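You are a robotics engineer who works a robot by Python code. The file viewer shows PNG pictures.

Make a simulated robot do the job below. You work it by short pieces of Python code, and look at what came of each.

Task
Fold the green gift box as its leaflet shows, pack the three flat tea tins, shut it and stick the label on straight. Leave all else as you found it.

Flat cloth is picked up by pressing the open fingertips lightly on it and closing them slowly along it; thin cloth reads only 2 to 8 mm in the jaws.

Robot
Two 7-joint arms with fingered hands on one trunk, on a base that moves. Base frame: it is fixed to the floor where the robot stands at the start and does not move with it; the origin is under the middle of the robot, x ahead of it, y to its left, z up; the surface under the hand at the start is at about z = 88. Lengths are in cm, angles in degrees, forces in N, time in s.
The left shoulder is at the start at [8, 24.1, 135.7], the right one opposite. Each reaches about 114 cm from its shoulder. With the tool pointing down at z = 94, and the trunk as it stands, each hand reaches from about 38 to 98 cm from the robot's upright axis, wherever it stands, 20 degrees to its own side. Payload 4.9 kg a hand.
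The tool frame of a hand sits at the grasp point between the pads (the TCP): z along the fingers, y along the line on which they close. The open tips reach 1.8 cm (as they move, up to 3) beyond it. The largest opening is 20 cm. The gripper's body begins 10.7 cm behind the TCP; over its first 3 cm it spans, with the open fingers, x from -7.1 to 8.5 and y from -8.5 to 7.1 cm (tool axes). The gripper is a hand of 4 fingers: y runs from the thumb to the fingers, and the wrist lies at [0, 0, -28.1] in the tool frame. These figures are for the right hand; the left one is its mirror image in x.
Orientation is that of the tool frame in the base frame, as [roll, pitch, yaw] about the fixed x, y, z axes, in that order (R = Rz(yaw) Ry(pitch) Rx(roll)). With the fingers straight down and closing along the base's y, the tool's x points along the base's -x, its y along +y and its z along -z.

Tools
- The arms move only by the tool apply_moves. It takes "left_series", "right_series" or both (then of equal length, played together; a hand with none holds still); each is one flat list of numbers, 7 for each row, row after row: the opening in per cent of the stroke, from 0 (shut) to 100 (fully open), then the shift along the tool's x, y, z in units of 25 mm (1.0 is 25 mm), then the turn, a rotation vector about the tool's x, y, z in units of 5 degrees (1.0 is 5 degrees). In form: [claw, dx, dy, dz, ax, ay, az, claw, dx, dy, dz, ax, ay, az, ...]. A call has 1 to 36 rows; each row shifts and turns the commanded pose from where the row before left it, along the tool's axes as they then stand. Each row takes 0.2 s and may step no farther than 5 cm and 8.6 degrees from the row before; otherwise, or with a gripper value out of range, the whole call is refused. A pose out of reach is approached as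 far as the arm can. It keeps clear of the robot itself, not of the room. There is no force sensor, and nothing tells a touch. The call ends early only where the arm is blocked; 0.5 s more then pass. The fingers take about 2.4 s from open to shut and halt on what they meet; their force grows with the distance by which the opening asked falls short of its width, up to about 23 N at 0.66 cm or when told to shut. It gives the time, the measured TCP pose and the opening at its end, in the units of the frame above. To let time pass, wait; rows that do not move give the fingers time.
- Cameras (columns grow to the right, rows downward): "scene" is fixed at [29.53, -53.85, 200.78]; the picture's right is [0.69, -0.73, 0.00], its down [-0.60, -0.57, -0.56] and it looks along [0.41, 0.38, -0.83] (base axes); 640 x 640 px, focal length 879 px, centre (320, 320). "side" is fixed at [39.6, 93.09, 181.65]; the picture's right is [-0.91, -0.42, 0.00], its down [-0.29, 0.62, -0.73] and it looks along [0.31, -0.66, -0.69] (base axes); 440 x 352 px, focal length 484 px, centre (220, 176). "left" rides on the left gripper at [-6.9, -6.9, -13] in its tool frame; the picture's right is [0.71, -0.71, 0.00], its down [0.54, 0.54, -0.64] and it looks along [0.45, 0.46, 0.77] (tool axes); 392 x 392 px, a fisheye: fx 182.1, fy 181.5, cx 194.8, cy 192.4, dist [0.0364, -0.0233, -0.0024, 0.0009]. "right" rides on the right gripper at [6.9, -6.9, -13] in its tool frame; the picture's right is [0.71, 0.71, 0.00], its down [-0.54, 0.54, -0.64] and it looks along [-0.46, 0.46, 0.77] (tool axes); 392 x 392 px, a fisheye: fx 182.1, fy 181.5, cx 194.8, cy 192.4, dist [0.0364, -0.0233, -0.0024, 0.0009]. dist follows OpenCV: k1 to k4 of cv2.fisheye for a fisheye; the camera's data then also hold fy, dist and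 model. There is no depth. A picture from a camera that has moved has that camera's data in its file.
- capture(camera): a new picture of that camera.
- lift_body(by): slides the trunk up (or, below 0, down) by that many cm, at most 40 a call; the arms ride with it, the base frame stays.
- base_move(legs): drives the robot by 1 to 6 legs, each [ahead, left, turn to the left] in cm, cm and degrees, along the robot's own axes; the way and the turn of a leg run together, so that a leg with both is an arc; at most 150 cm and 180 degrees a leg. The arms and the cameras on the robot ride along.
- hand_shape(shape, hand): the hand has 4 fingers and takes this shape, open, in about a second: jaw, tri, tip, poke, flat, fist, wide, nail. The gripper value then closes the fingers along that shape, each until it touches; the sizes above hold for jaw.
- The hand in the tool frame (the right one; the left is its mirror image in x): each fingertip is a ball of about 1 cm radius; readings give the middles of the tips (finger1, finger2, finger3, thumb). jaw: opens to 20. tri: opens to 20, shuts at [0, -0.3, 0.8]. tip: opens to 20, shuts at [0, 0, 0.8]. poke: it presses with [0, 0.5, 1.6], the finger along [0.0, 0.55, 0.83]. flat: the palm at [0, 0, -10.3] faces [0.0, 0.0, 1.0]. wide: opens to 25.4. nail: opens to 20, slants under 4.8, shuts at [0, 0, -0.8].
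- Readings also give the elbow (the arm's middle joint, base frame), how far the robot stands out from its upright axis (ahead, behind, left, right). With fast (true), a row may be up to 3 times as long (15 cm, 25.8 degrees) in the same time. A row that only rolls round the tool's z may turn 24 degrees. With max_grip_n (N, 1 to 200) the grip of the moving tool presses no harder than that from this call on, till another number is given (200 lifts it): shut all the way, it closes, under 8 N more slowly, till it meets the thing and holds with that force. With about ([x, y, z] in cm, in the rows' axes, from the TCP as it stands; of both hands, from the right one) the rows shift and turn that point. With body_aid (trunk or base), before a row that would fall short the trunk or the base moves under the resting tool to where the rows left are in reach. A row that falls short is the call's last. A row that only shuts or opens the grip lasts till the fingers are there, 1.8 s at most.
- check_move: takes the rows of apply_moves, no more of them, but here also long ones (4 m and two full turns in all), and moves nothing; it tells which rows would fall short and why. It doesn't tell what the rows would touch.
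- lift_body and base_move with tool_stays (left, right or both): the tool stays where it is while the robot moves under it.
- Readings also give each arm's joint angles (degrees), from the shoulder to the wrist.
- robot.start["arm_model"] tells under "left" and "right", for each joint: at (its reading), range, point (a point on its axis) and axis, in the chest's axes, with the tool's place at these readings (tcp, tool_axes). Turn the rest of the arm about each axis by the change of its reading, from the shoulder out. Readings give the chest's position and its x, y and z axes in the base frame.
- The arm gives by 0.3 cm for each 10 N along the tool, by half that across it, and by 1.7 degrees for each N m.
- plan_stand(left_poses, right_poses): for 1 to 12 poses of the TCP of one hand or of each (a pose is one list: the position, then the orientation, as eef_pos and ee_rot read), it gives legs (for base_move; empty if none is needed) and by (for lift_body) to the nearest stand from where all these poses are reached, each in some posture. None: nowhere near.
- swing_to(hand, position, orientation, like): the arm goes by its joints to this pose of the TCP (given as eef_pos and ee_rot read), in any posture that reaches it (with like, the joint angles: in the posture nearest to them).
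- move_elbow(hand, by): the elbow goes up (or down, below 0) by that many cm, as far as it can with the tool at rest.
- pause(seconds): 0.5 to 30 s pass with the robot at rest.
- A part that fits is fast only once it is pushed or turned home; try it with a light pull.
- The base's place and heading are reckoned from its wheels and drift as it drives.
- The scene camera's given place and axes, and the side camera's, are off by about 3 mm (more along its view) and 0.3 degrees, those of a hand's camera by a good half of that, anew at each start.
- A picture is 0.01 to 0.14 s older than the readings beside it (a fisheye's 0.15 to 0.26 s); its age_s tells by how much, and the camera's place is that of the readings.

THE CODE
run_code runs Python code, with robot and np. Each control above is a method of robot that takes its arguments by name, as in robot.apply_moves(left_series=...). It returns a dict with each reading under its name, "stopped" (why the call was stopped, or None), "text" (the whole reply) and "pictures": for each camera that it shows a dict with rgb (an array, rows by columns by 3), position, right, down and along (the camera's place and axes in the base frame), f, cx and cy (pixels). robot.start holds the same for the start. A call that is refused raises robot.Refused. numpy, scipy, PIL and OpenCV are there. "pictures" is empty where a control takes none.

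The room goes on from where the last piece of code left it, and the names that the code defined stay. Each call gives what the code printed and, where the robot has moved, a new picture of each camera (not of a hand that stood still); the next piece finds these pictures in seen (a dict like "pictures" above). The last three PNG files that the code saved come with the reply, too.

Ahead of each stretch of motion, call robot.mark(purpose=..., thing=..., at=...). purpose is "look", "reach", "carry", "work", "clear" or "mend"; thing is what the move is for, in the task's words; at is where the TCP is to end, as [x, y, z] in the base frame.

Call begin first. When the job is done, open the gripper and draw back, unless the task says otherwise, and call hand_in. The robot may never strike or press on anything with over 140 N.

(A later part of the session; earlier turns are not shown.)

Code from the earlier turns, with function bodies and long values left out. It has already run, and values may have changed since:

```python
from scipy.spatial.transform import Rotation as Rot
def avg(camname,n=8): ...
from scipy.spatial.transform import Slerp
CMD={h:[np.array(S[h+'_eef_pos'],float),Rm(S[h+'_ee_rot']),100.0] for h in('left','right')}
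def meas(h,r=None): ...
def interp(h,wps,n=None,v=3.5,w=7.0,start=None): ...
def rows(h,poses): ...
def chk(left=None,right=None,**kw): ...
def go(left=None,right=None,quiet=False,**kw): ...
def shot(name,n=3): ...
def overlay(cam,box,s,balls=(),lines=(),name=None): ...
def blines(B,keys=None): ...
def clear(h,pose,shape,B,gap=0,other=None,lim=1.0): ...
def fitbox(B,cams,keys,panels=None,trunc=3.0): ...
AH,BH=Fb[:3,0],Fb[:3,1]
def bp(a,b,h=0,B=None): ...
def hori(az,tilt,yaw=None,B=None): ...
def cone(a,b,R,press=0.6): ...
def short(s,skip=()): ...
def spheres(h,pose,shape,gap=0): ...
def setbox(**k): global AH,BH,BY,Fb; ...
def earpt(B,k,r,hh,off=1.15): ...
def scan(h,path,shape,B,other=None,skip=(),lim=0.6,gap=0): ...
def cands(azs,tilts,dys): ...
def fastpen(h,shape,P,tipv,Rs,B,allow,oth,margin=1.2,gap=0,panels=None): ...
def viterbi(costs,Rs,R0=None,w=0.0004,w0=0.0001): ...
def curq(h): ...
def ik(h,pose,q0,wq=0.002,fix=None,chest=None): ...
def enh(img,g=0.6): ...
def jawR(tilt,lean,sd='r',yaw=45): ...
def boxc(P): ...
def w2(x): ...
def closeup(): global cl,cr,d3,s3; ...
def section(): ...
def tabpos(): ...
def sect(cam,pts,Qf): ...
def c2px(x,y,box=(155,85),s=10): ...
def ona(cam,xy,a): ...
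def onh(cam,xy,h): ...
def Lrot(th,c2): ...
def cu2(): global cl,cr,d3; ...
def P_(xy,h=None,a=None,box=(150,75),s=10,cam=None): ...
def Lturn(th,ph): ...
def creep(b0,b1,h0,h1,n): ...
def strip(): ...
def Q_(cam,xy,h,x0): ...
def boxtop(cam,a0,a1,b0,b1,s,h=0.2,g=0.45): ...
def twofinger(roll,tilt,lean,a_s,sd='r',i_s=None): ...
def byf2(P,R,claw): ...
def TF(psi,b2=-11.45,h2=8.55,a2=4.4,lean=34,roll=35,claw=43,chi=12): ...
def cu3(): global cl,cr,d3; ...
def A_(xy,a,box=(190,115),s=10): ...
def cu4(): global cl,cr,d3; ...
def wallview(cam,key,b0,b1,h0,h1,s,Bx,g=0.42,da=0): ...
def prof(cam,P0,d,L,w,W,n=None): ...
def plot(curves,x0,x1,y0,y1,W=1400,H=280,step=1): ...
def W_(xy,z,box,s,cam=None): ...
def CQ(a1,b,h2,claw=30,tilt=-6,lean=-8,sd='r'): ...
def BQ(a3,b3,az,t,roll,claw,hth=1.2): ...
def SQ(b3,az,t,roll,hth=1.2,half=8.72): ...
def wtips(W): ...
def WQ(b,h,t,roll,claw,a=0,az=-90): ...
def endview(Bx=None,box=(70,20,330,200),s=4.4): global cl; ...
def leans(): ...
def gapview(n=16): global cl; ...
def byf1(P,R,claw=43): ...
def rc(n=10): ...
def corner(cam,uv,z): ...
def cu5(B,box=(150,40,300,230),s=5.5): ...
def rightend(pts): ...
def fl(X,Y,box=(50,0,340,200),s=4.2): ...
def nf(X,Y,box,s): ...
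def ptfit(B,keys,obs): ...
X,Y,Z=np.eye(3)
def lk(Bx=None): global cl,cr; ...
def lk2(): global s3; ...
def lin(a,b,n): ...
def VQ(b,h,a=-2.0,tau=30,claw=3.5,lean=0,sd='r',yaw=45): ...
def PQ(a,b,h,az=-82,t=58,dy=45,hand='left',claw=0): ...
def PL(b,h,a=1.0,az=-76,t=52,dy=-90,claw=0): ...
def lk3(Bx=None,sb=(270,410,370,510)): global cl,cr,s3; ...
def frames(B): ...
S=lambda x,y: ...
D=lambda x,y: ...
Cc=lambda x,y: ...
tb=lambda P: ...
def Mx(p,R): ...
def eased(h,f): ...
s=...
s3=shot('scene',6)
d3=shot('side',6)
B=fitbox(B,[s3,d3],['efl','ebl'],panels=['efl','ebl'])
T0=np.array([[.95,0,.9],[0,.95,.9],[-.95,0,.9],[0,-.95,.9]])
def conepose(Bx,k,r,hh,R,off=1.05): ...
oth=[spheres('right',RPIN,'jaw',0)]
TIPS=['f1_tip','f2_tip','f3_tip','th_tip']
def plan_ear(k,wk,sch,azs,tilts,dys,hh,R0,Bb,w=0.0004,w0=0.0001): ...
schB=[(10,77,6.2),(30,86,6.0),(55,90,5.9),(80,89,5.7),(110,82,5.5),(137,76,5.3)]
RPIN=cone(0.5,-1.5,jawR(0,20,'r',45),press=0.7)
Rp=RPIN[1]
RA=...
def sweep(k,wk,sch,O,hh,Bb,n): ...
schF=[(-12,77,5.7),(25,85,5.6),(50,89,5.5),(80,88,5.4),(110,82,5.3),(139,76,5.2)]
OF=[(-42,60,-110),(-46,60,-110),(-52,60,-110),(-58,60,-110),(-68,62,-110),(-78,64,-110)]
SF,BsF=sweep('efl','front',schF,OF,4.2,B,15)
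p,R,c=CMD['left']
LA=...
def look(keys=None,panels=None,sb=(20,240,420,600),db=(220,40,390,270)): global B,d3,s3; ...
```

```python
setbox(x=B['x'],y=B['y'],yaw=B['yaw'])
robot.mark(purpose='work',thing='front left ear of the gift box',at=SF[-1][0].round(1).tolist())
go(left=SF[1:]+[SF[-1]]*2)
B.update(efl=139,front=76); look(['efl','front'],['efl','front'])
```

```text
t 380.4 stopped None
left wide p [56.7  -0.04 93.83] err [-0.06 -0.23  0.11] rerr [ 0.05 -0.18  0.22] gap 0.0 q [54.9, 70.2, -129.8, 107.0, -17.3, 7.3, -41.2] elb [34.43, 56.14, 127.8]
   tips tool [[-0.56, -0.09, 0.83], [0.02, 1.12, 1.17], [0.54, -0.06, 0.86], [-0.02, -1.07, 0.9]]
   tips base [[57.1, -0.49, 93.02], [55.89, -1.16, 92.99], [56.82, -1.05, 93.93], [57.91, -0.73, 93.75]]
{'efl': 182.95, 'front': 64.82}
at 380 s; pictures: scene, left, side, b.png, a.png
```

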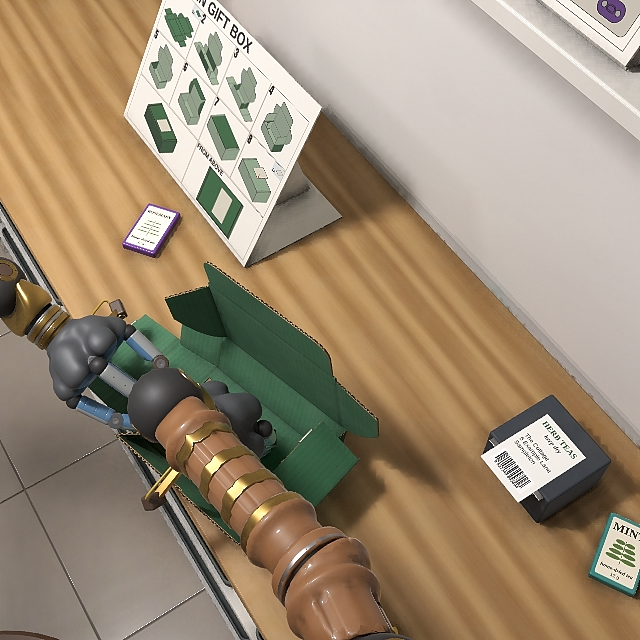

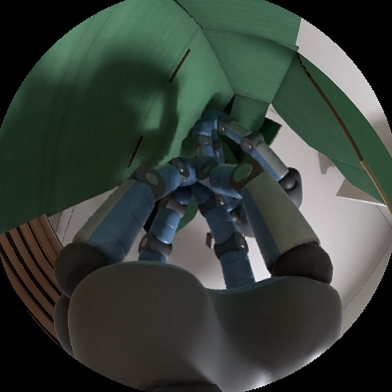

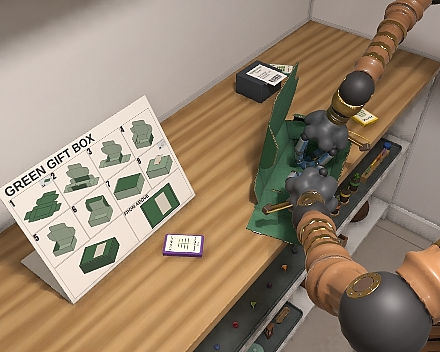

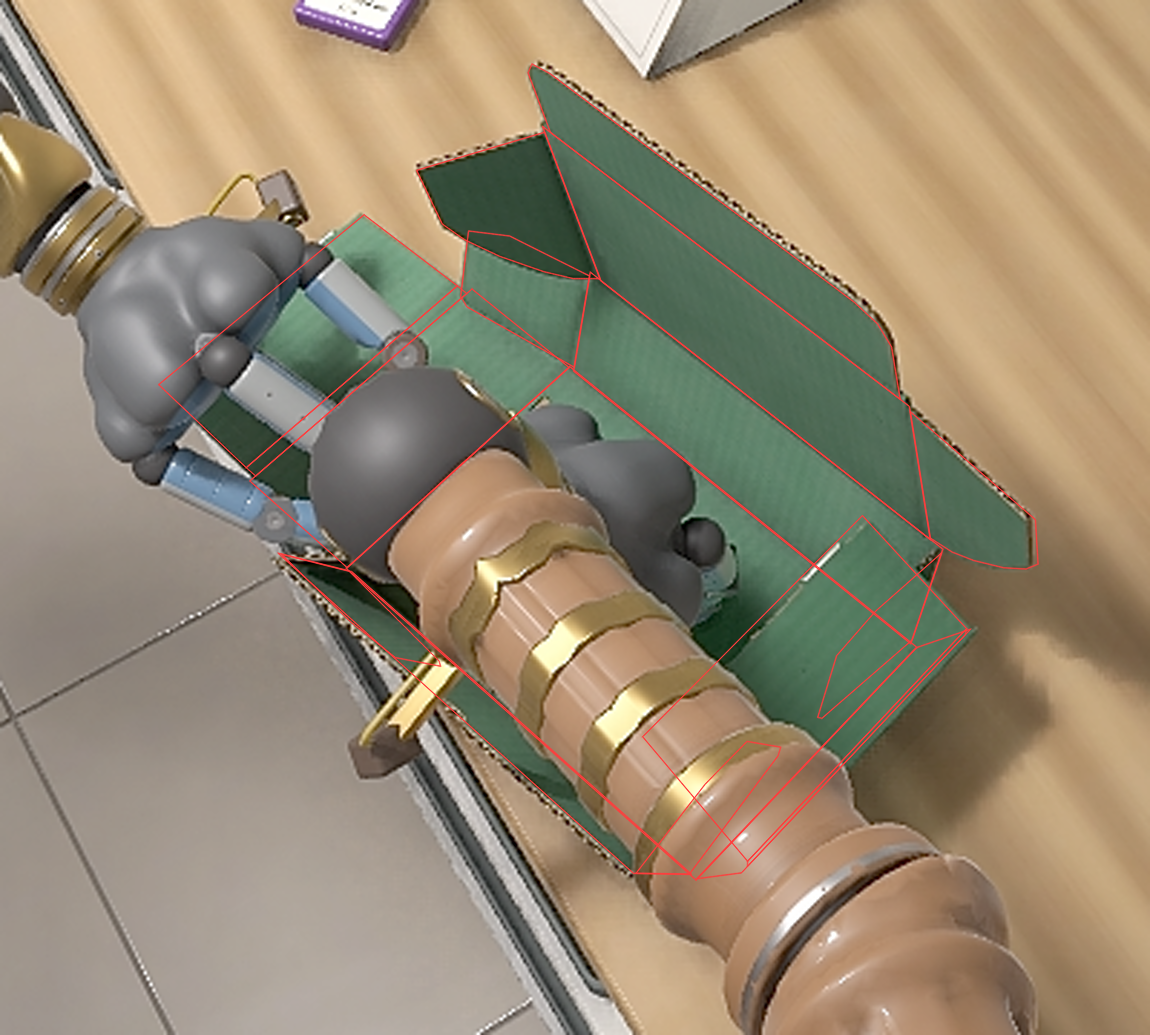

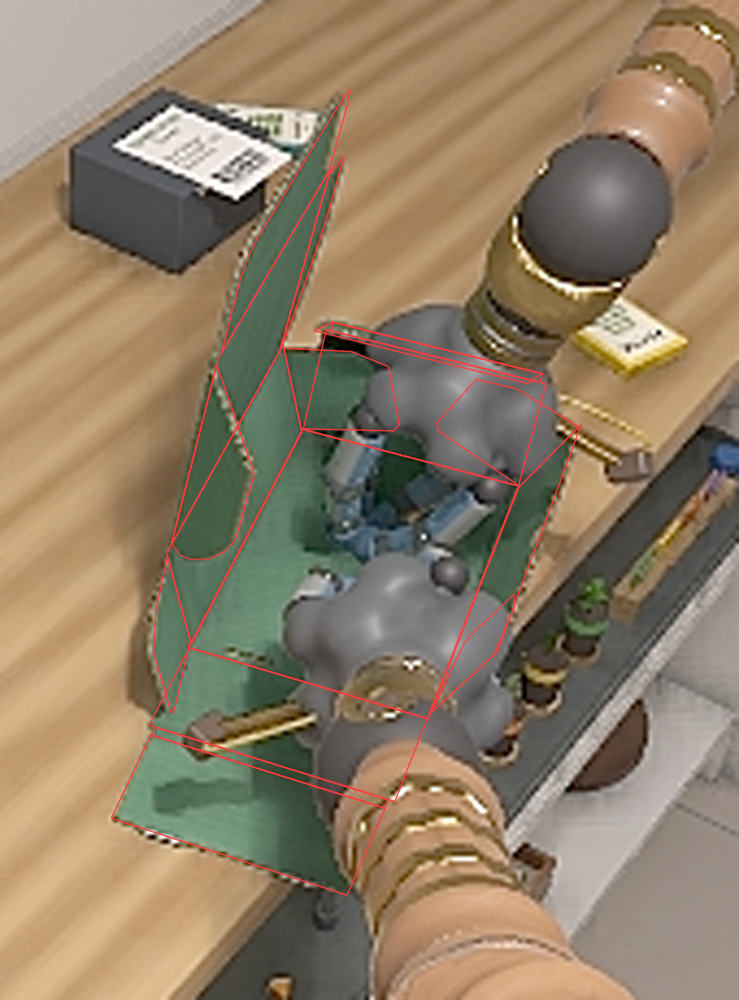

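```python
B.update(efl=80,front=68)
schB=[(-4,73,6.3),(30,84,6.0),(55,89,5.9),(80,88,5.7),(110,78,5.5),(140,68,5.3)]
oth=[spheres('right',meas('right')[:2]+[0] if isinstance(meas('right'),list) else [*meas('right')[:2],0],'jaw',0)]
OB,BsB=plan_ear('ebl','back',schB,range(-128,-39,8),range(40,71,6),range(-135,-59,15),2.9,CMD['left'][1],B)
```

```text
(-4, 73, 6.3) (-120, 58, -75) 1.15
(30, 84, 6.0) (-112, 58, -75) 0.0
(55, 89, 5.9) (-96, 58, -90) 0.0
(80, 88, 5.7) (-88, 58, -90) 0.0
(110, 78, 5.5) (-80, 64, -90) 0.0
(140, 68, 5.3) (-80, 64, -90) 0.0
at 380 s; pictures: none, as the robot has not moved
```

```python
schB=[(0,73,6.5),(30,84,6.2),(55,89,5.9),(80,88,5.7),(110,78,5.5),(141,68,5.3)]
OB=[(-118,58,-85),(-110,58,-85),(-98,58,-88),(-88,59,-90),(-82,62,-90),(-78,64,-90)]
SB_,BsB=sweep('ebl','back',schB,OB,3.0,B,15)
scan('left',SB_,'jaw',BsB,other=('right',RPIN,'jaw',0),lim=0.4,skip=['_tip/ebl'])
p,R,c=CMD['left']; R1=SB_[0][1]; sl2=Slerp([0,1],Rot.from_matrix([R,R1]))
LA=interp('left',[[bp(-2.2,13,5.2),R,0],[bp(-0.5,19,5.5),sl2(0.2).as_matrix(),0],[bp(7,23,5.2),sl2(0.7).as_matrix(),0],[SB_[0][0]+0.8*AH+2.5*BH+0.4*Z,R1,0],[SB_[0][0]+0.3*AH,R1,0]],n=14)
scan('left',LA,'jaw',B,lim=0.4)
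print(boxc(SB_[0][0]).round(1),boxc(SB_[-1][0]).round(1))
r=chk(LA+SB_)
q=curq('left')
for P in (LA+SB_)[::4]: q,e=ik('left',P,q); print(q.round(0),round(e,2))
```

```text
0 [57.3  1.1 93.5] f1/efl:-1.2 f1_tip/efl:-0.3 f2/efl:-1.3 f2_tip/efl:0.2 f3/efl:-0.1 th/efl:-0.4
1 [58.3  2.9 93.2] f1/efl:0.3 f1_tip/efl:-1.1 f2/efl:-0.3 f2_tip/efl:-0.9 f3/efl:-1.3 f3_tip/efl:-0.6 th/efl:0.1 th_tip/efl:-0.2
2 [59.   4.9 93.2] f1_tip/efl:-0.1 f2_tip/efl:-0.5 f3_tip/efl:-0.8 th_tip/efl:0.2
[10.7 18.7  2.8] [4.4 9.2 4.9]
every row is in reach
left fingertips at the last pose, as now bent (base frame): [[65.4, -0.2, 92.2], [64.4, -1.0, 92.6], [65.6, -0.8, 93.3], [66.5, -0.3, 92.7]]
[  55.   70. -129.  105.  -17.   10.  -41.] 0.0
[  56.   75. -129.   97.  -16.   26.  -40.] 0.0
[  43.   79. -129.   72.  -14.   54.  -34.] 0.0
[  19.   70. -127.   30.  -12.   84.  -33.] 0.0
[  30.   76. -129.   55.  -12.   67.  -28.] 0.0
[  42.   78. -130.   82.  -10.   39.  -26.] 0.0
[  47.   75. -129.   92.   -9.   22.  -25.] 0.0
[  47.   71. -125.   92.   -8.   16.  -25.] 0.0
at 380 s; pictures: scene, side
```

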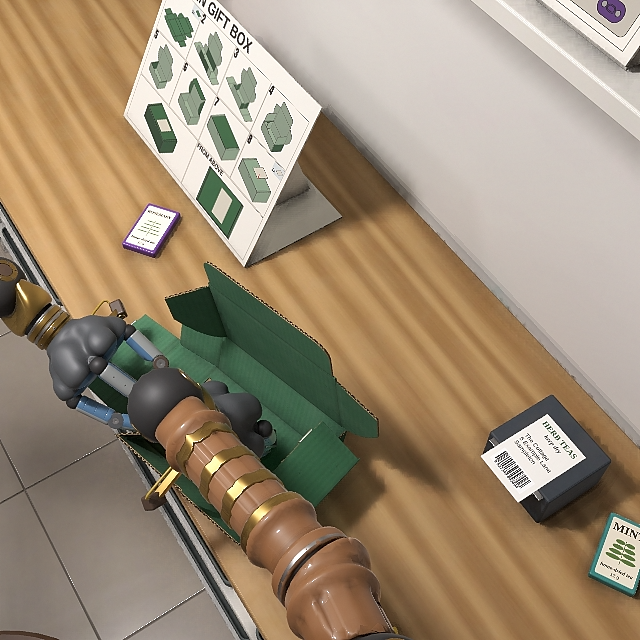

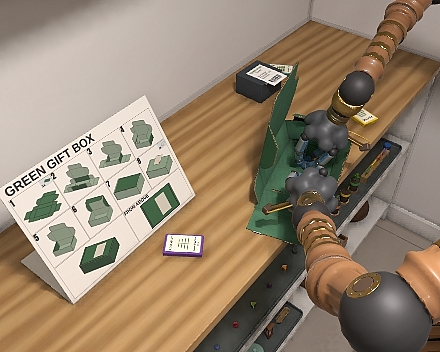

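```python
robot.mark(purpose='reach',thing='back left ear of the gift box',at=LA[-1][0].round(1).tolist())
go(left=LA)
B.update(efl=75,front=70); look(['efl','front','back','ebl'],['efl','front','back','ebl','lid','dl'])
```

```text
t 384.1 stopped None
left wide p [71.75  9.88 90.84] err [ 0.03 -0.03 -0.05] rerr [ 0.17  0.04 -0.06] gap 0.0 q [22.1, 71.7, -125.3, 37.5, -14.8, 79.5, -30.8] elb [48.07, 36.63, 128.99]
   tips tool [[-0.61, -0.07, 0.73], [0.02, 1.12, 1.17], [0.54, -0.06, 0.86], [-0.02, -1.07, 0.9]]
   tips base [[71.63, 9.61, 89.93], [70.28, 9.43, 90.32], [71.4, 8.93, 90.83], [72.39, 8.78, 90.26]]
{'efl': 53.25, 'front': 79.18, 'back': 73.62, 'ebl': 11.18}
at 384 s; pictures: scene, left, side, b.png, a.png
```

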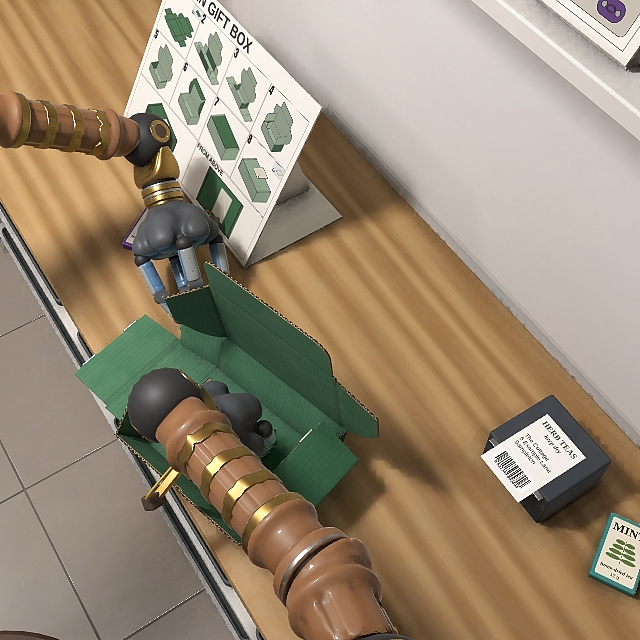

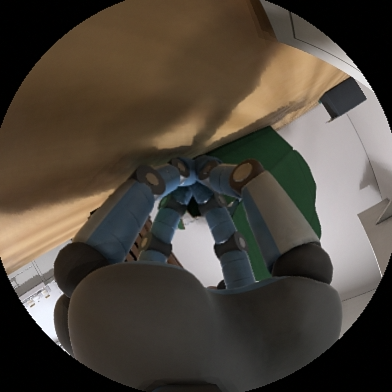

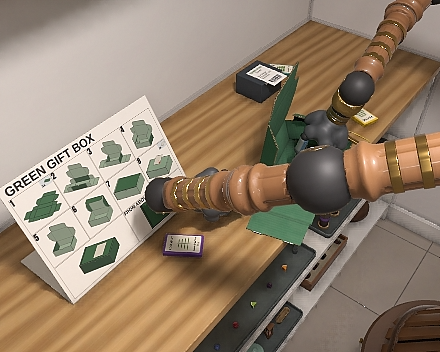

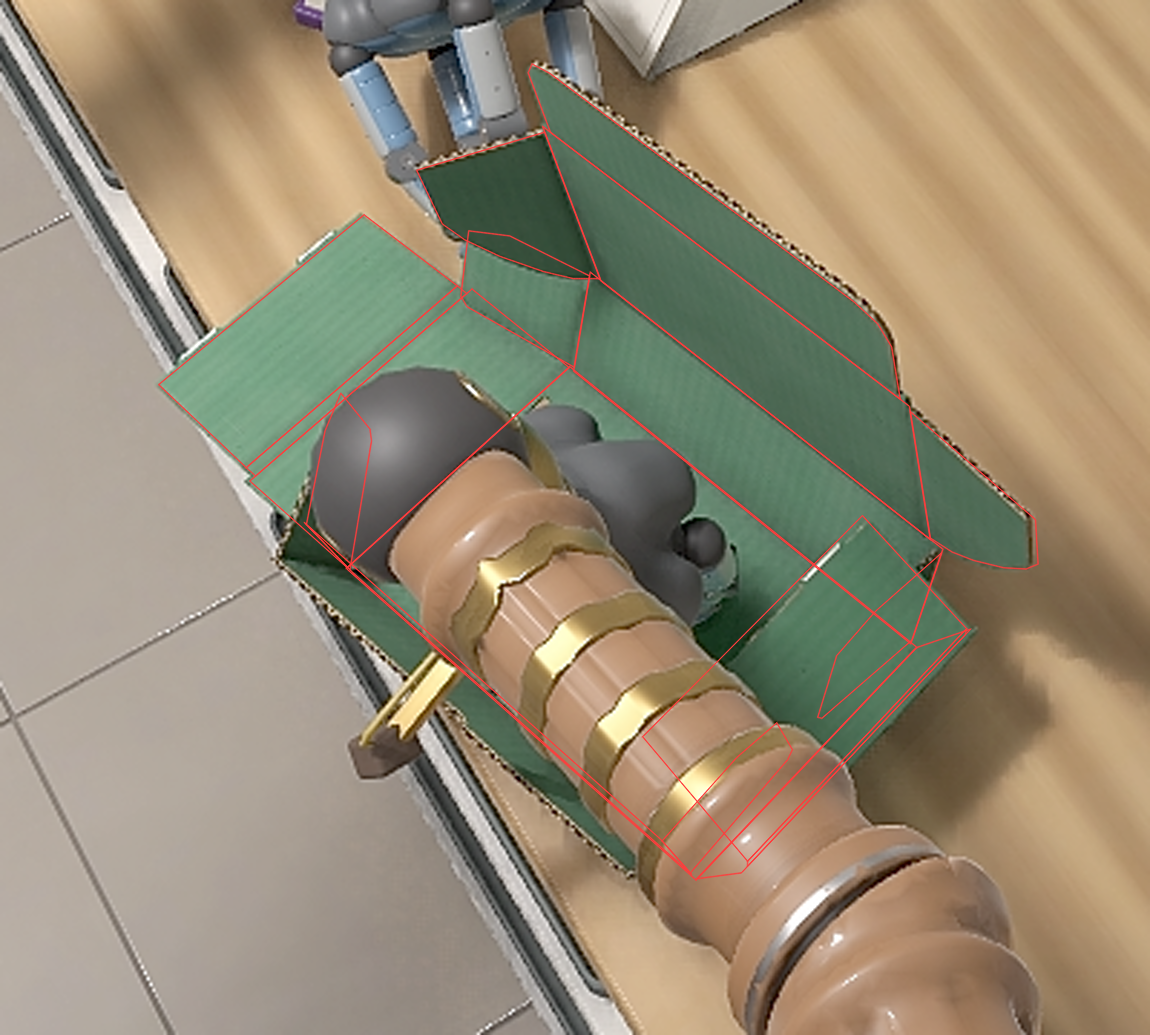

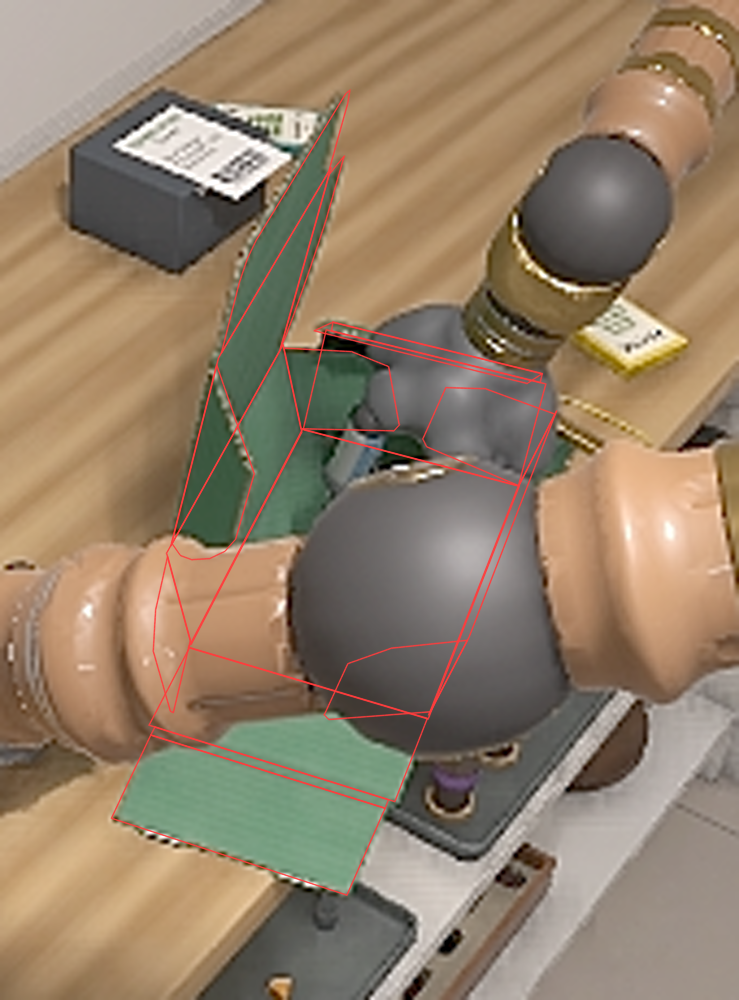

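```python
B.update(front=64,efl=72)
robot.mark(purpose='work',thing='back left ear of the gift box',at=SB_[-1][0].round(1).tolist())
go(left=SB_[1:]+[SB_[-1]]*2)
B.update(ebl=135,back=66); look(['back','lid','dl'],['back','lid','dl','tuck','dr'])
cl=avg('left',4); overlay(dict(cl,rgb=enh(cl['rgb'],.5)),(0,0,392,260),3,lines=blines(B,['ebl','back','efl','front']),name='c.png')
```

```text
t 388.2 stopped None
left wide p [65.32  0.13 93.07] err [-0.05 -0.1   0.08] rerr [ 0.06  0.19 -0.31] gap 0.0 q [47.7, 70.4, -124.7, 93.6, -12.5, 16.2, -21.3] elb [38.52, 52.51, 128.38]
   tips tool [[-0.61, -0.07, 0.73], [0.02, 1.12, 1.17], [0.61, 0.01, 0.87], [-0.01, -1.04, 0.92]]
   tips base [[65.47, -0.23, 92.2], [64.47, -1.16, 92.58], [65.55, -0.89, 93.24], [66.52, -0.43, 92.65]]
{'back': 57.58, 'lid': 24.6, 'dl': 44.2}
at 388 s; pictures: scene, left, side, b.png, a.png, c.png
```

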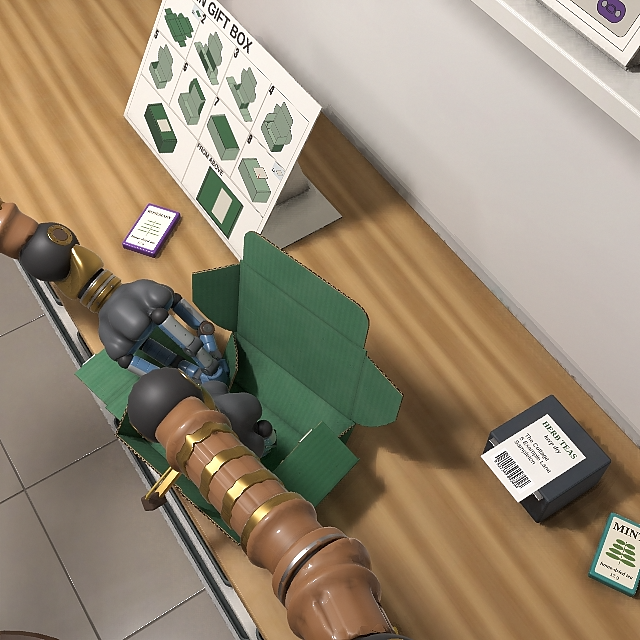

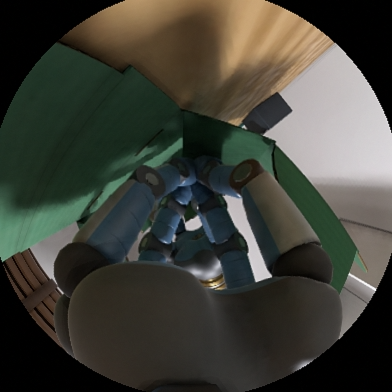

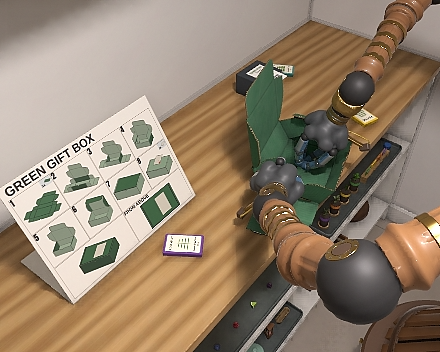

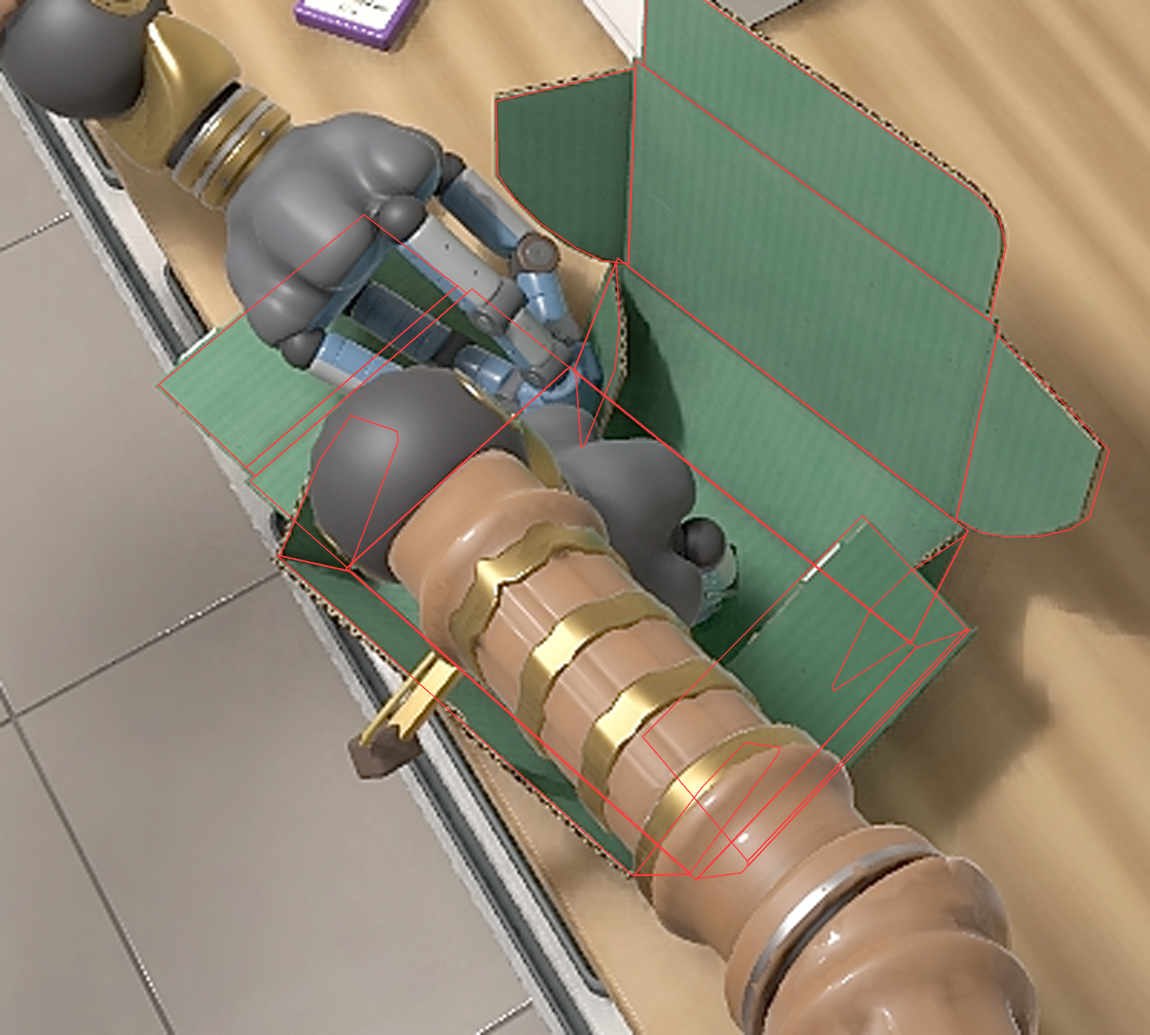

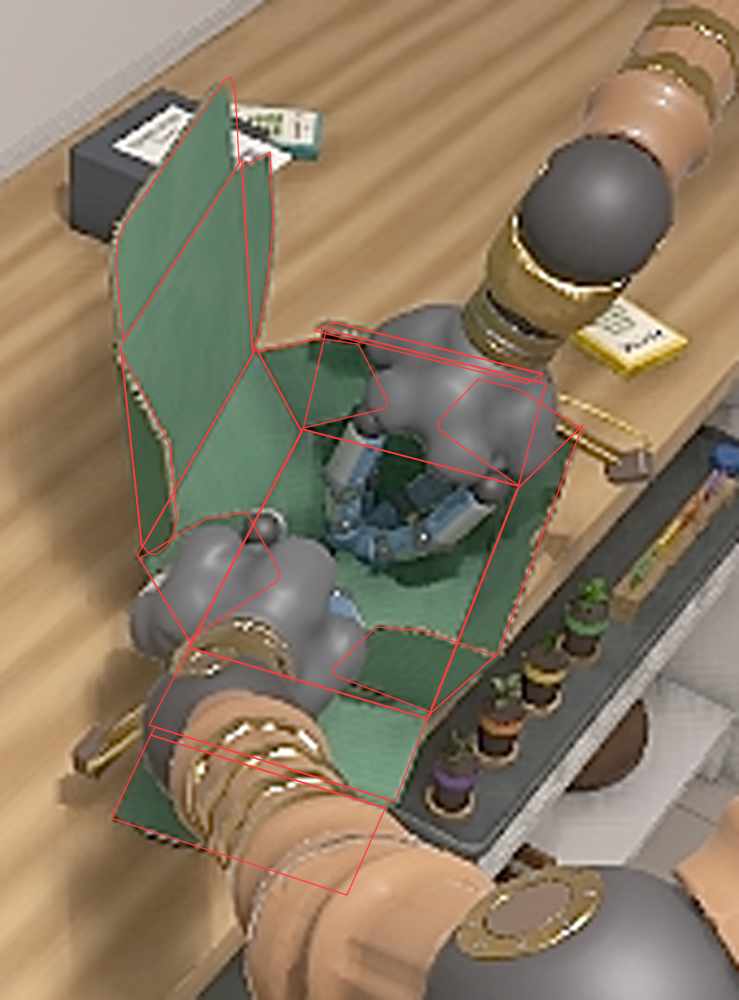

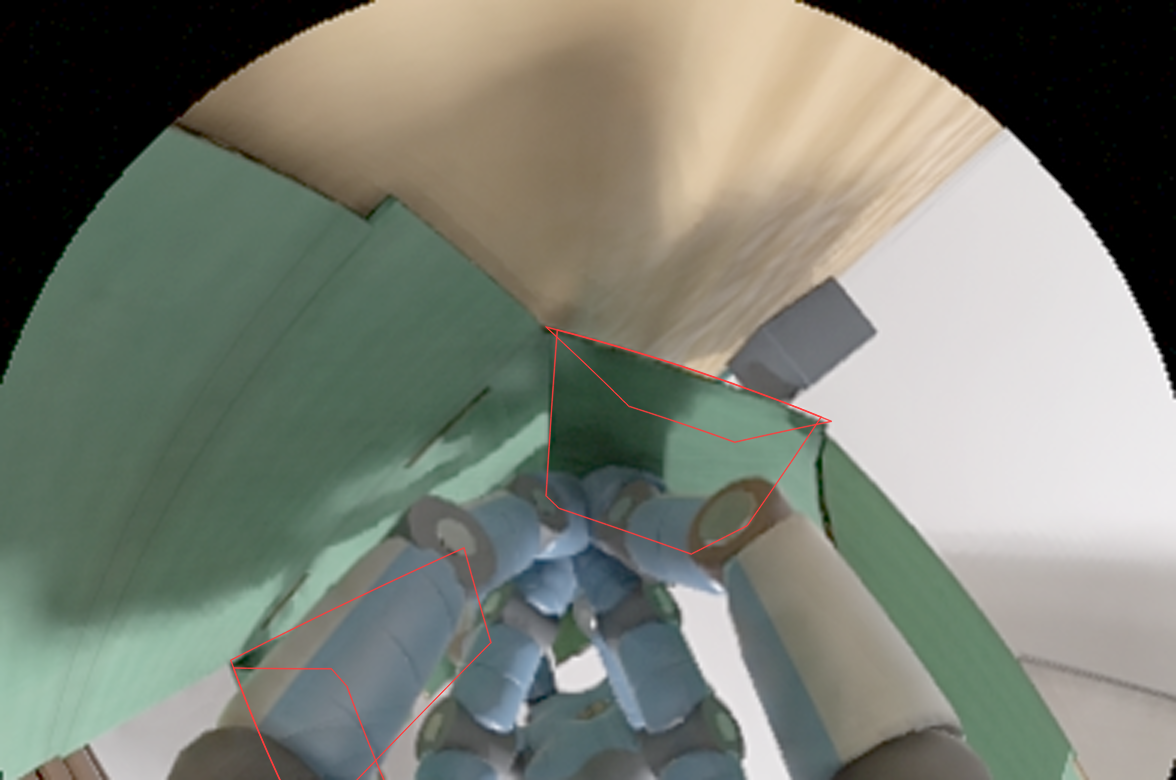

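```python
B.update(ebl=76,back=61,efl=76)
def wallpose(w,az,t,dy,r=4.2,y=10.5,off=1.05): return conepose(dict(B,back=w),'back',r,-y,hori(az,t,az+dy),off)
ws=[54,62,72,82,92]
for az,t in((-112,62),(-118,66),(-108,70),(-120,72)):
    print(az,t,[short(clear('left',wallpose(w,az,t,-85),'jaw',dict(B,back=max(w,61)),lim=0.5),['_tip/back','_tip/ebl']) for w in ws])
def WG(bf,bb,h,t,claw,a=0,dy=45):
    az=-90+np.degrees(np.arcsin((bb-bf)/((1+claw*.127)*1.414)))
    R=hori(az,t,az+dy); T4=wtips([np.zeros(3),R,claw]); i=np.argsort(T4[:,2])[:2]
    return [bp(a,(bf+bb)/2,h)-T4[i].mean(0),R,claw]
for args,Bx in(((10.2,13.8,3.3,84,100,-2.0),dict(B,back=79)),((10.2,13.8,3.5,84,100,0.8),dict(B,back=79,front=92)),((10.2,10.2,3.6,84,100,1.0),dict(B,back=79,front=92)),((10.0,10.0,4.0,84,89,0),dict(B,back=92,front=92)),((10.0,10.0,4.0,90,89,0),dict(B,back=92,front=92))):
    W=WG(*args); print(boxc(wtips(W)).round(1).tolist(),clear('left',W,'wide',Bx,gap=W[2]*.254,lim=0.5,other=('right',RPIN,'jaw',0)))
    print(ik('left',W,np.array([70,60,-120,100,-20,20,110.]))[0].round(0))
```

```text
-112 62 ['f3/back:0.3 f3/ebl:0.3 f1/table:0.4 cam/leaflet:-0.5', 'f2/back:0.4 f3/back:-0.1 f3/lid:0.4 f2/ebl:0.4 f3/ebl:-0.0 f3/dl:0.5 cam/leaflet:0.0', 'f2/back:0.5 f3/back:0.5 f2/ebl:0.5 f3/ebl:0.5', '', '']
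-118 66 ['f1/table:-0.0 cam/table:-0.5 cam/leaflet:-1.7', 'f3/back:0.2 f3/ebl:0.2 f1/table:0.5 cam/table:0.0 cam/leaflet:-1.7', 'cam/leaflet:-1.2', 'cam/leaflet:-0.4', 'cam/leaflet:0.4']
-108 70 ['f1/table:-0.5 f1_tip/table:0.5 body/table:-0.3 cam/table:-1.6 cam/leaflet:-0.6', 'f2/back:0.5 f3/back:0.2 f2/ebl:0.5 f3/ebl:0.2 f1/table:0.0 body/table:0.2 cam/table:-1.1 cam/leaflet:-0.1', 'cam/table:-0.6', 'cam/table:-0.1', 'cam/table:0.3']
-120 72 ['f1/table:-0.7 f1_tip/table:0.5 body/table:-0.7 cam/table:-1.7 body/leaflet:0.2 cam/leaflet:-1.5', 'f3/back:0.5 f3/ebl:0.5 f1/table:-0.3 body/table:-0.2 cam/table:-1.7 cam/leaflet:-1.4', 'f1/table:0.3 body/table:0.3 cam/table:-1.1 cam/leaflet:-1.3', 'cam/table:-0.6 cam/leaflet:-1.1', 'cam/table:-0.3 cam/leaflet:-0.5']
[[7.5, 13.8, 3.2], [7.9, 11.8, 22.5], [-11.1, 8.2, 22.5], [-11.5, 10.2, 3.2]] th/front:-0.3 th_tip/front:0.0 th/efl:-0.3 th_tip/efl:0.0
[  66.   56. -120.  100.  -20.   30.  108.]
[[10.3, 13.8, 3.4], [10.7, 11.8, 22.7], [-8.3, 8.2, 22.7], [-8.7, 10.2, 3.4]] th/front:-0.5 th_tip/front:-0.5 th/efl:-0.5 th_tip/efl:-0.5
[  62.   57. -117.   96.  -19.   31.  109.]
[[10.7, 10.2, 3.5], [10.7, 8.2, 22.8], [-8.7, 8.2, 22.8], [-8.7, 10.2, 3.5]] th/front:-0.8 th_tip/front:-0.8 f3/back:-0.3 f3_tip/back:0.2 th/efl:-0.8 th_tip/efl:-0.7 f3/ebl:-0.3 f3_tip/ebl:0.2
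[  54.   59. -114.   88.  -18.   43.  110.]
[[8.7, 10.0, 3.9], [8.7, 8.2, 21.2], [-8.7, 8.2, 21.2], [-8.7, 10.0, 3.9]] th/front:-0.8 th_tip/front:-0.6 f3/back:-0.8 f3_tip/back:-0.6 th/efl:-0.8 th_tip/efl:-0.6 f3/ebl:-0.8 f3_tip/ebl:-0.6
[  56.   59. -115.   89.  -18.   43.  109.]
[[8.7, 10.0, 3.9], [8.7, 10.0, 21.3], [-8.7, 10.0, 21.3], [-8.7, 10.0, 3.9]] th/front:-0.7 th_tip/front:-0.6 f3/back:-0.7 f3_tip/back:-0.6 th/efl:-0.7 th_tip/efl:-0.6 f3/ebl:-0.7 f3_tip/ebl:-0.6
[  57.   55. -114.   85.  -16.   49.  106.]
at 388 s; pictures: none, as the robot has not moved
```

```python
res=[]
for az in(-116,-110,-104,-98):
  for t in(52,58,64):
    for dy in(-130,-110,-90,-70):
      for r_ in(3.6,4.4):
        c=0
        for w in(54,62,75,92):
            W=wallpose(w,az,t,dy,r=r_,y=10.8)
            c+=fastpen('left','jaw',W[0],(0,0,0),[W[1]],dict(B,back=max(w,61)),[(tp,k) for tp in TIPS for k in('back','ebl')],[],margin=1.0,panels=['back','lid','dl','ebl','sl','il'])[0]
        res.append((round(c,2),az,t,dy,r_))
res.sort(); print(res[:8])
for c,az,t,dy,r_ in res[:3]: print([short(clear('left',wallpose(w,az,t,dy,r=r_,y=10.8),'jaw',dict(B,back=max(w,61)),lim=0.9),['_tip/back','_tip/ebl']) for w in(54,62,75,92)])
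```

```text
[(np.float64(3.81), -116, 64, -130, 4.4), (np.float64(4.0), -116, 58, -70, 4.4), (np.float64(5.54), -110, 58, -70, 4.4), (np.float64(6.79), -110, 64, -130, 4.4), (np.float64(8.08), -116, 64, -130, 3.6), (np.float64(8.77), -116, 52, -70, 4.4), (np.float64(8.78), -116, 58, -70, 3.6), (np.float64(8.94), -104, 58, -70, 4.4)]
['f3/back:0.5 f3/ebl:0.5 f1_tip/table:0.8', 'f3/back:0.2 f3/ebl:0.2 f3/dl:0.9', 'f3/back:0.4 f3/ebl:0.4', 'f3/back:0.7 f3/ebl:0.7']
['f2/back:0.6 f3/back:0.8 f2/ebl:0.6 f3/ebl:0.8 f1_tip/table:0.7 cam/table:0.7 cam/leaflet:0.3', 'f2/back:0.4 f3/back:0.4 f3/lid:0.6 f3_tip/lid:0.7 f2/ebl:0.4 f3/ebl:0.4 f3/dl:0.7 cam/leaflet:0.9', 'f2/back:0.5 f2/ebl:0.5', 'f2/back:0.8 f2/ebl:0.8']
['f2/back:0.4 f3/back:0.7 f2/ebl:0.4 f3/ebl:0.8 f1_tip/table:0.7 cam/table:0.7', 'f2/back:0.2 f3/back:0.3 f3/lid:0.6 f3_tip/lid:0.8 f2/ebl:0.2 f3/ebl:0.3 f3/dl:0.7', 'f2/back:0.4 f2/ebl:0.4', 'f2/back:0.6 f2/ebl:0.6']
at 388 s; pictures: none, as the robot has not moved
```

```python
WP=lambda w,**k:wallpose(w,-110,58,-68,r=4.4,y=10.8,**k)
p,R,c=CMD['left']; W0=WP(58,off=1.7); sl2=Slerp([0,1],Rot.from_matrix([R,W0[1]]))
PA=interp('left',[[bp(3.2,13,5.4),R,0],[bp(5,17,5.6),sl2(.4).as_matrix(),0],[W0[0]+4*BH+1*Z-0.3*AH,W0[1],0],[W0[0]+0.4*Z,W0[1],0]],n=12)
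PB=interp('left',[WP(70),WP(82),WP(92)],n=6,start=PA[-1])
G0=WG(15.5,19,3.6,84,100,-2.3)
PC=interp('left',[[PB[-1][0]+1.5*AH+5*BH+1.5*Z,W0[1],3],[bp(6,22,12),hori(-98,68,-98-30),35],[bp(-1,20,13.5),hori(-84,80,-84+22),82],G0],n=19,start=PB[-1])
scan('left',PA,'jaw',B,lim=0.4); print('--')
scan('left',PC,'wide',dict(B,back=79),gap=None,lim=0.8) if 0 else [print(i,s) for i,P in enumerate(PC) if (s:=clear('left',P,'wide',dict(B,back=79),gap=P[2]*.254,lim=0.8))]
print([round(P[2]) for P in PC]); r=chk(PA+PB); 
_c=CMD['left']; r=robot.check_move(left_series=rows('left',(PA+PB+PC)[1::2]+[PC[-1]])); print(r['text'])
```

```text
0 [64.8  1.3 93.1] f1/ebl:-1.2 f1_tip/ebl:0.2 th/ebl:-1.3 th_tip/ebl:0.3
1 [64.1  3.2 93.3] f1/ebl:-0.2 f1_tip/ebl:-0.9 f2/ebl:0.1 f2_tip/ebl:-0.0 f3/ebl:-0.6 f3_tip/ebl:-0.2 th/ebl:-0.3 th_tip/ebl:-0.8
2 [64.2  5.  93.5] f1_tip/ebl:-0.4 f2_tip/ebl:-1.0 f3/ebl:0.2 f3_tip/ebl:-0.9 th_tip/ebl:-0.5
11 [73.4  2.8 91.3] f2_tip/back:0.3 f2_tip/ebl:0.3
--
0 f2_tip/back:0.5 f3_tip/back:0.6 f2_tip/ebl:0.5 f3_tip/ebl:0.6
[1, 4, 9, 14, 20, 25, 31, 36, 42, 49, 55, 61, 67, 74, 80, 86, 91, 97, 100]
every row is in reach
left fingertips at the last pose, as now bent (base frame): [[70.1, 2.3, 92.2], [69.2, 1.8, 92.9], [70.4, 1.6, 93.2], [71.2, 1.8, 92.3]]
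every row is in reach
left fingertips at the last pose, as now bent (base frame): [[58.5, 5.2, 101.6], [59.7, 5.1, 101.9], [59.3, 5.5, 100.7], [58.2, 5.2, 100.4]]
at 388 s; pictures: scene, side
```

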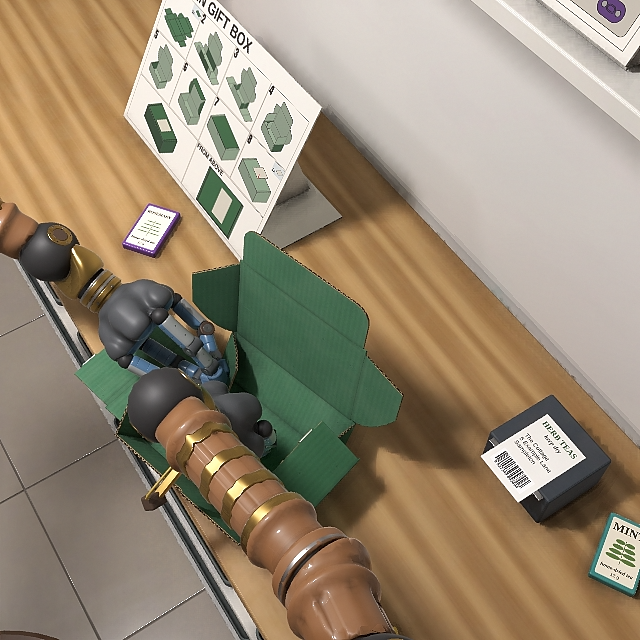

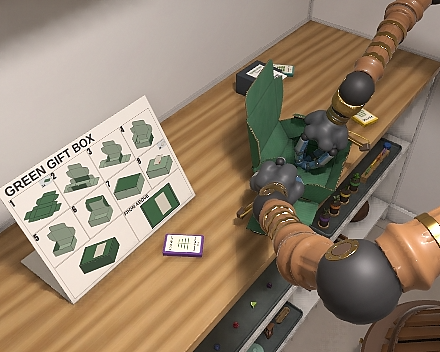

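```python
robot.mark(purpose='work',thing='back wall of the gift box',at=PB[-1][0].round(1).tolist())
go(left=PA+PB)
B.update(back=90); look(['back','lid','dl','ebl','efl'],['back','lid','dl','tuck','dr','ebl','efl'])
```

```text
t 392.1 stopped None
left wide p [70.87  2.85 93.13] err [0.25 0.18 0.09] rerr [ 0.07 -0.39 -0.17] gap 0.0 q [26.7, 76.1, -124.9, 58.1, -13.4, 60.0, -5.5] elb [47.78, 40.36, 132.9]
   tips tool [[-0.65, -0.15, 0.78], [-0.06, 1.03, 1.08], [0.59, -0.12, 0.78], [-0.05, -1.06, 0.92]]
   tips base [[70.68, 2.59, 92.16], [69.6, 2.13, 92.83], [70.89, 1.86, 93.14], [71.62, 2.03, 92.27]]
{'back': 103.15, 'lid': 13.49, 'dl': 68.21, 'ebl': 54.49, 'efl': 9.83}
at 392 s; pictures: scene, left, side, b.png, a.png
```

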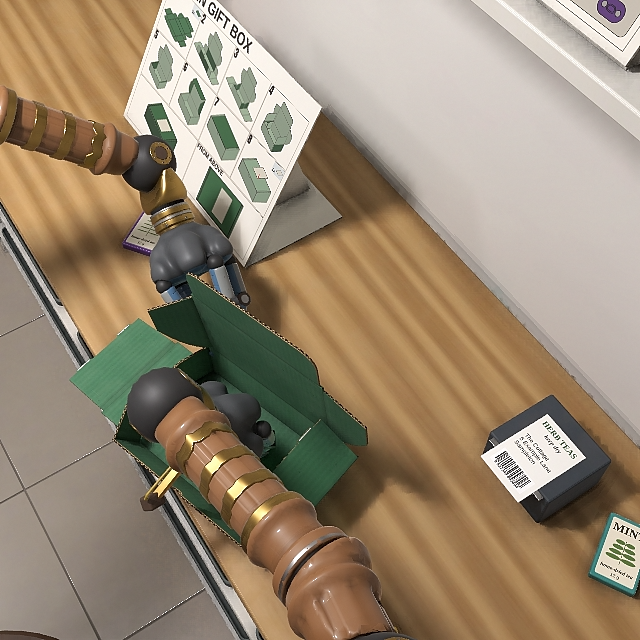

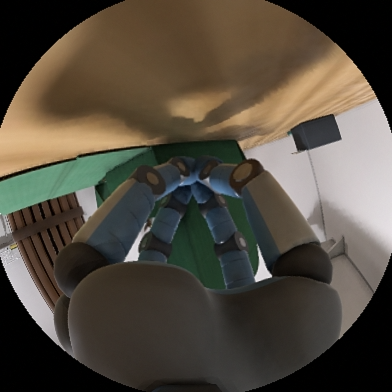

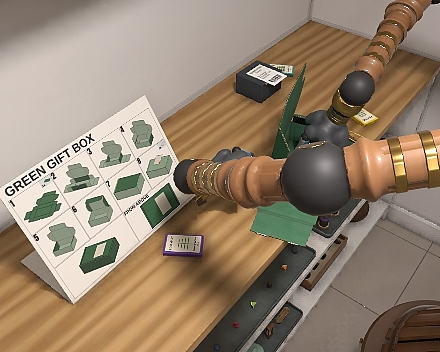

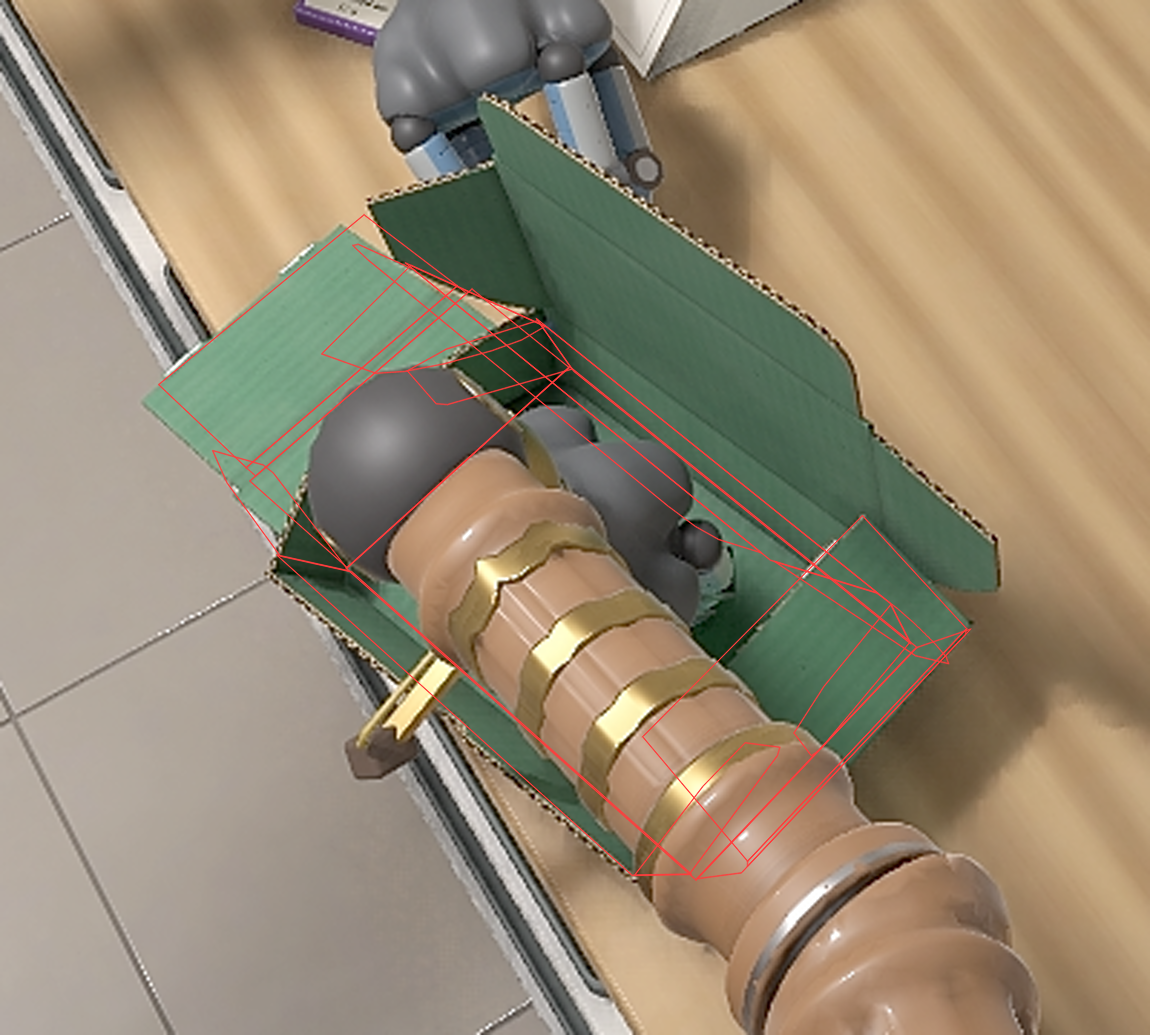

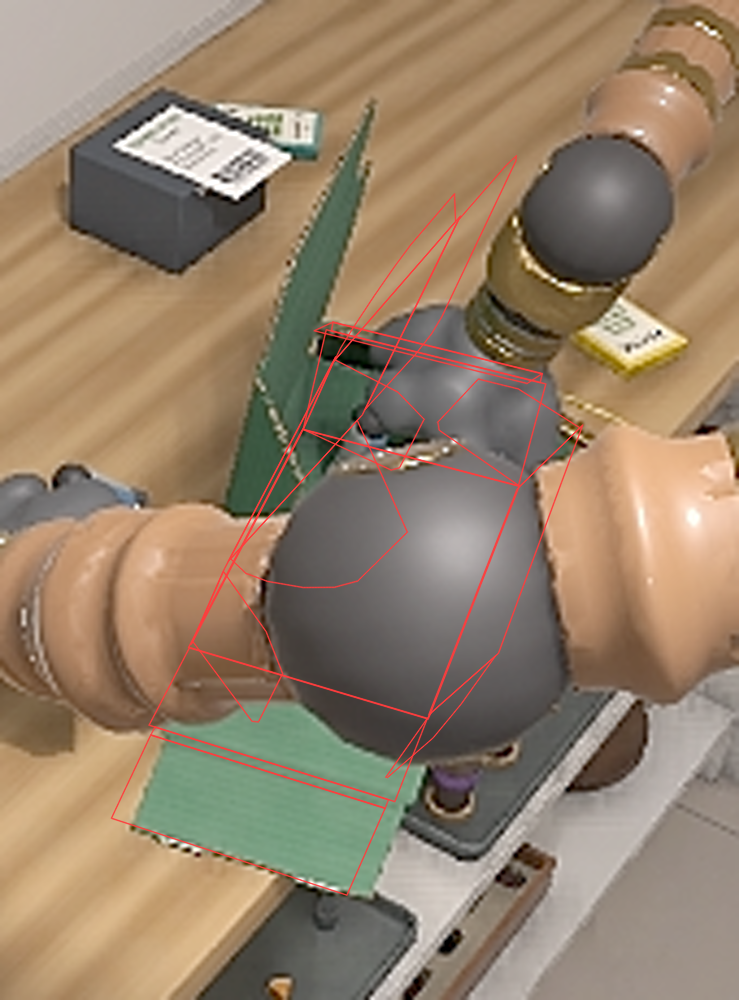

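```python
B.update(back=91,lid=2,dl=44,ebl=76,efl=74,x=60.95,y=-9.2,yaw=3.2)
B=fitbox(B,[s3,d3],['x','y','yaw','lid','back','dl','front'],panels=['front','back','lid','tuck','dl','dr','il','ir'])
B=fitbox(B,[s3],['ebl'],panels=['ebl']); print(B)
overlay(dict(s3,rgb=enh(s3['rgb'],.7)),(20,240,420,600),2.875,lines=blines(B),name='b.png')
overlay(dict(d3,rgb=enh(d3['rgb'],.7)),(220,40,390,270),4.35,lines=blines(B),name='a.png')
```

```text
{'x': 60.79, 'y': -9.05, 'yaw': 3.47, 'back': 89.17, 'lid': 8.45, 'dr': -2.88, 'front': 65.29, 'efr': 90, 'ebr': 90, 'sr': 64.53, 'pr': 22, 'ir': 64, 'dl': 42.84, 'efl': 74, 'ebl': 76.38, 'sl': 0}
at 392 s; pictures: b.png, a.png
```

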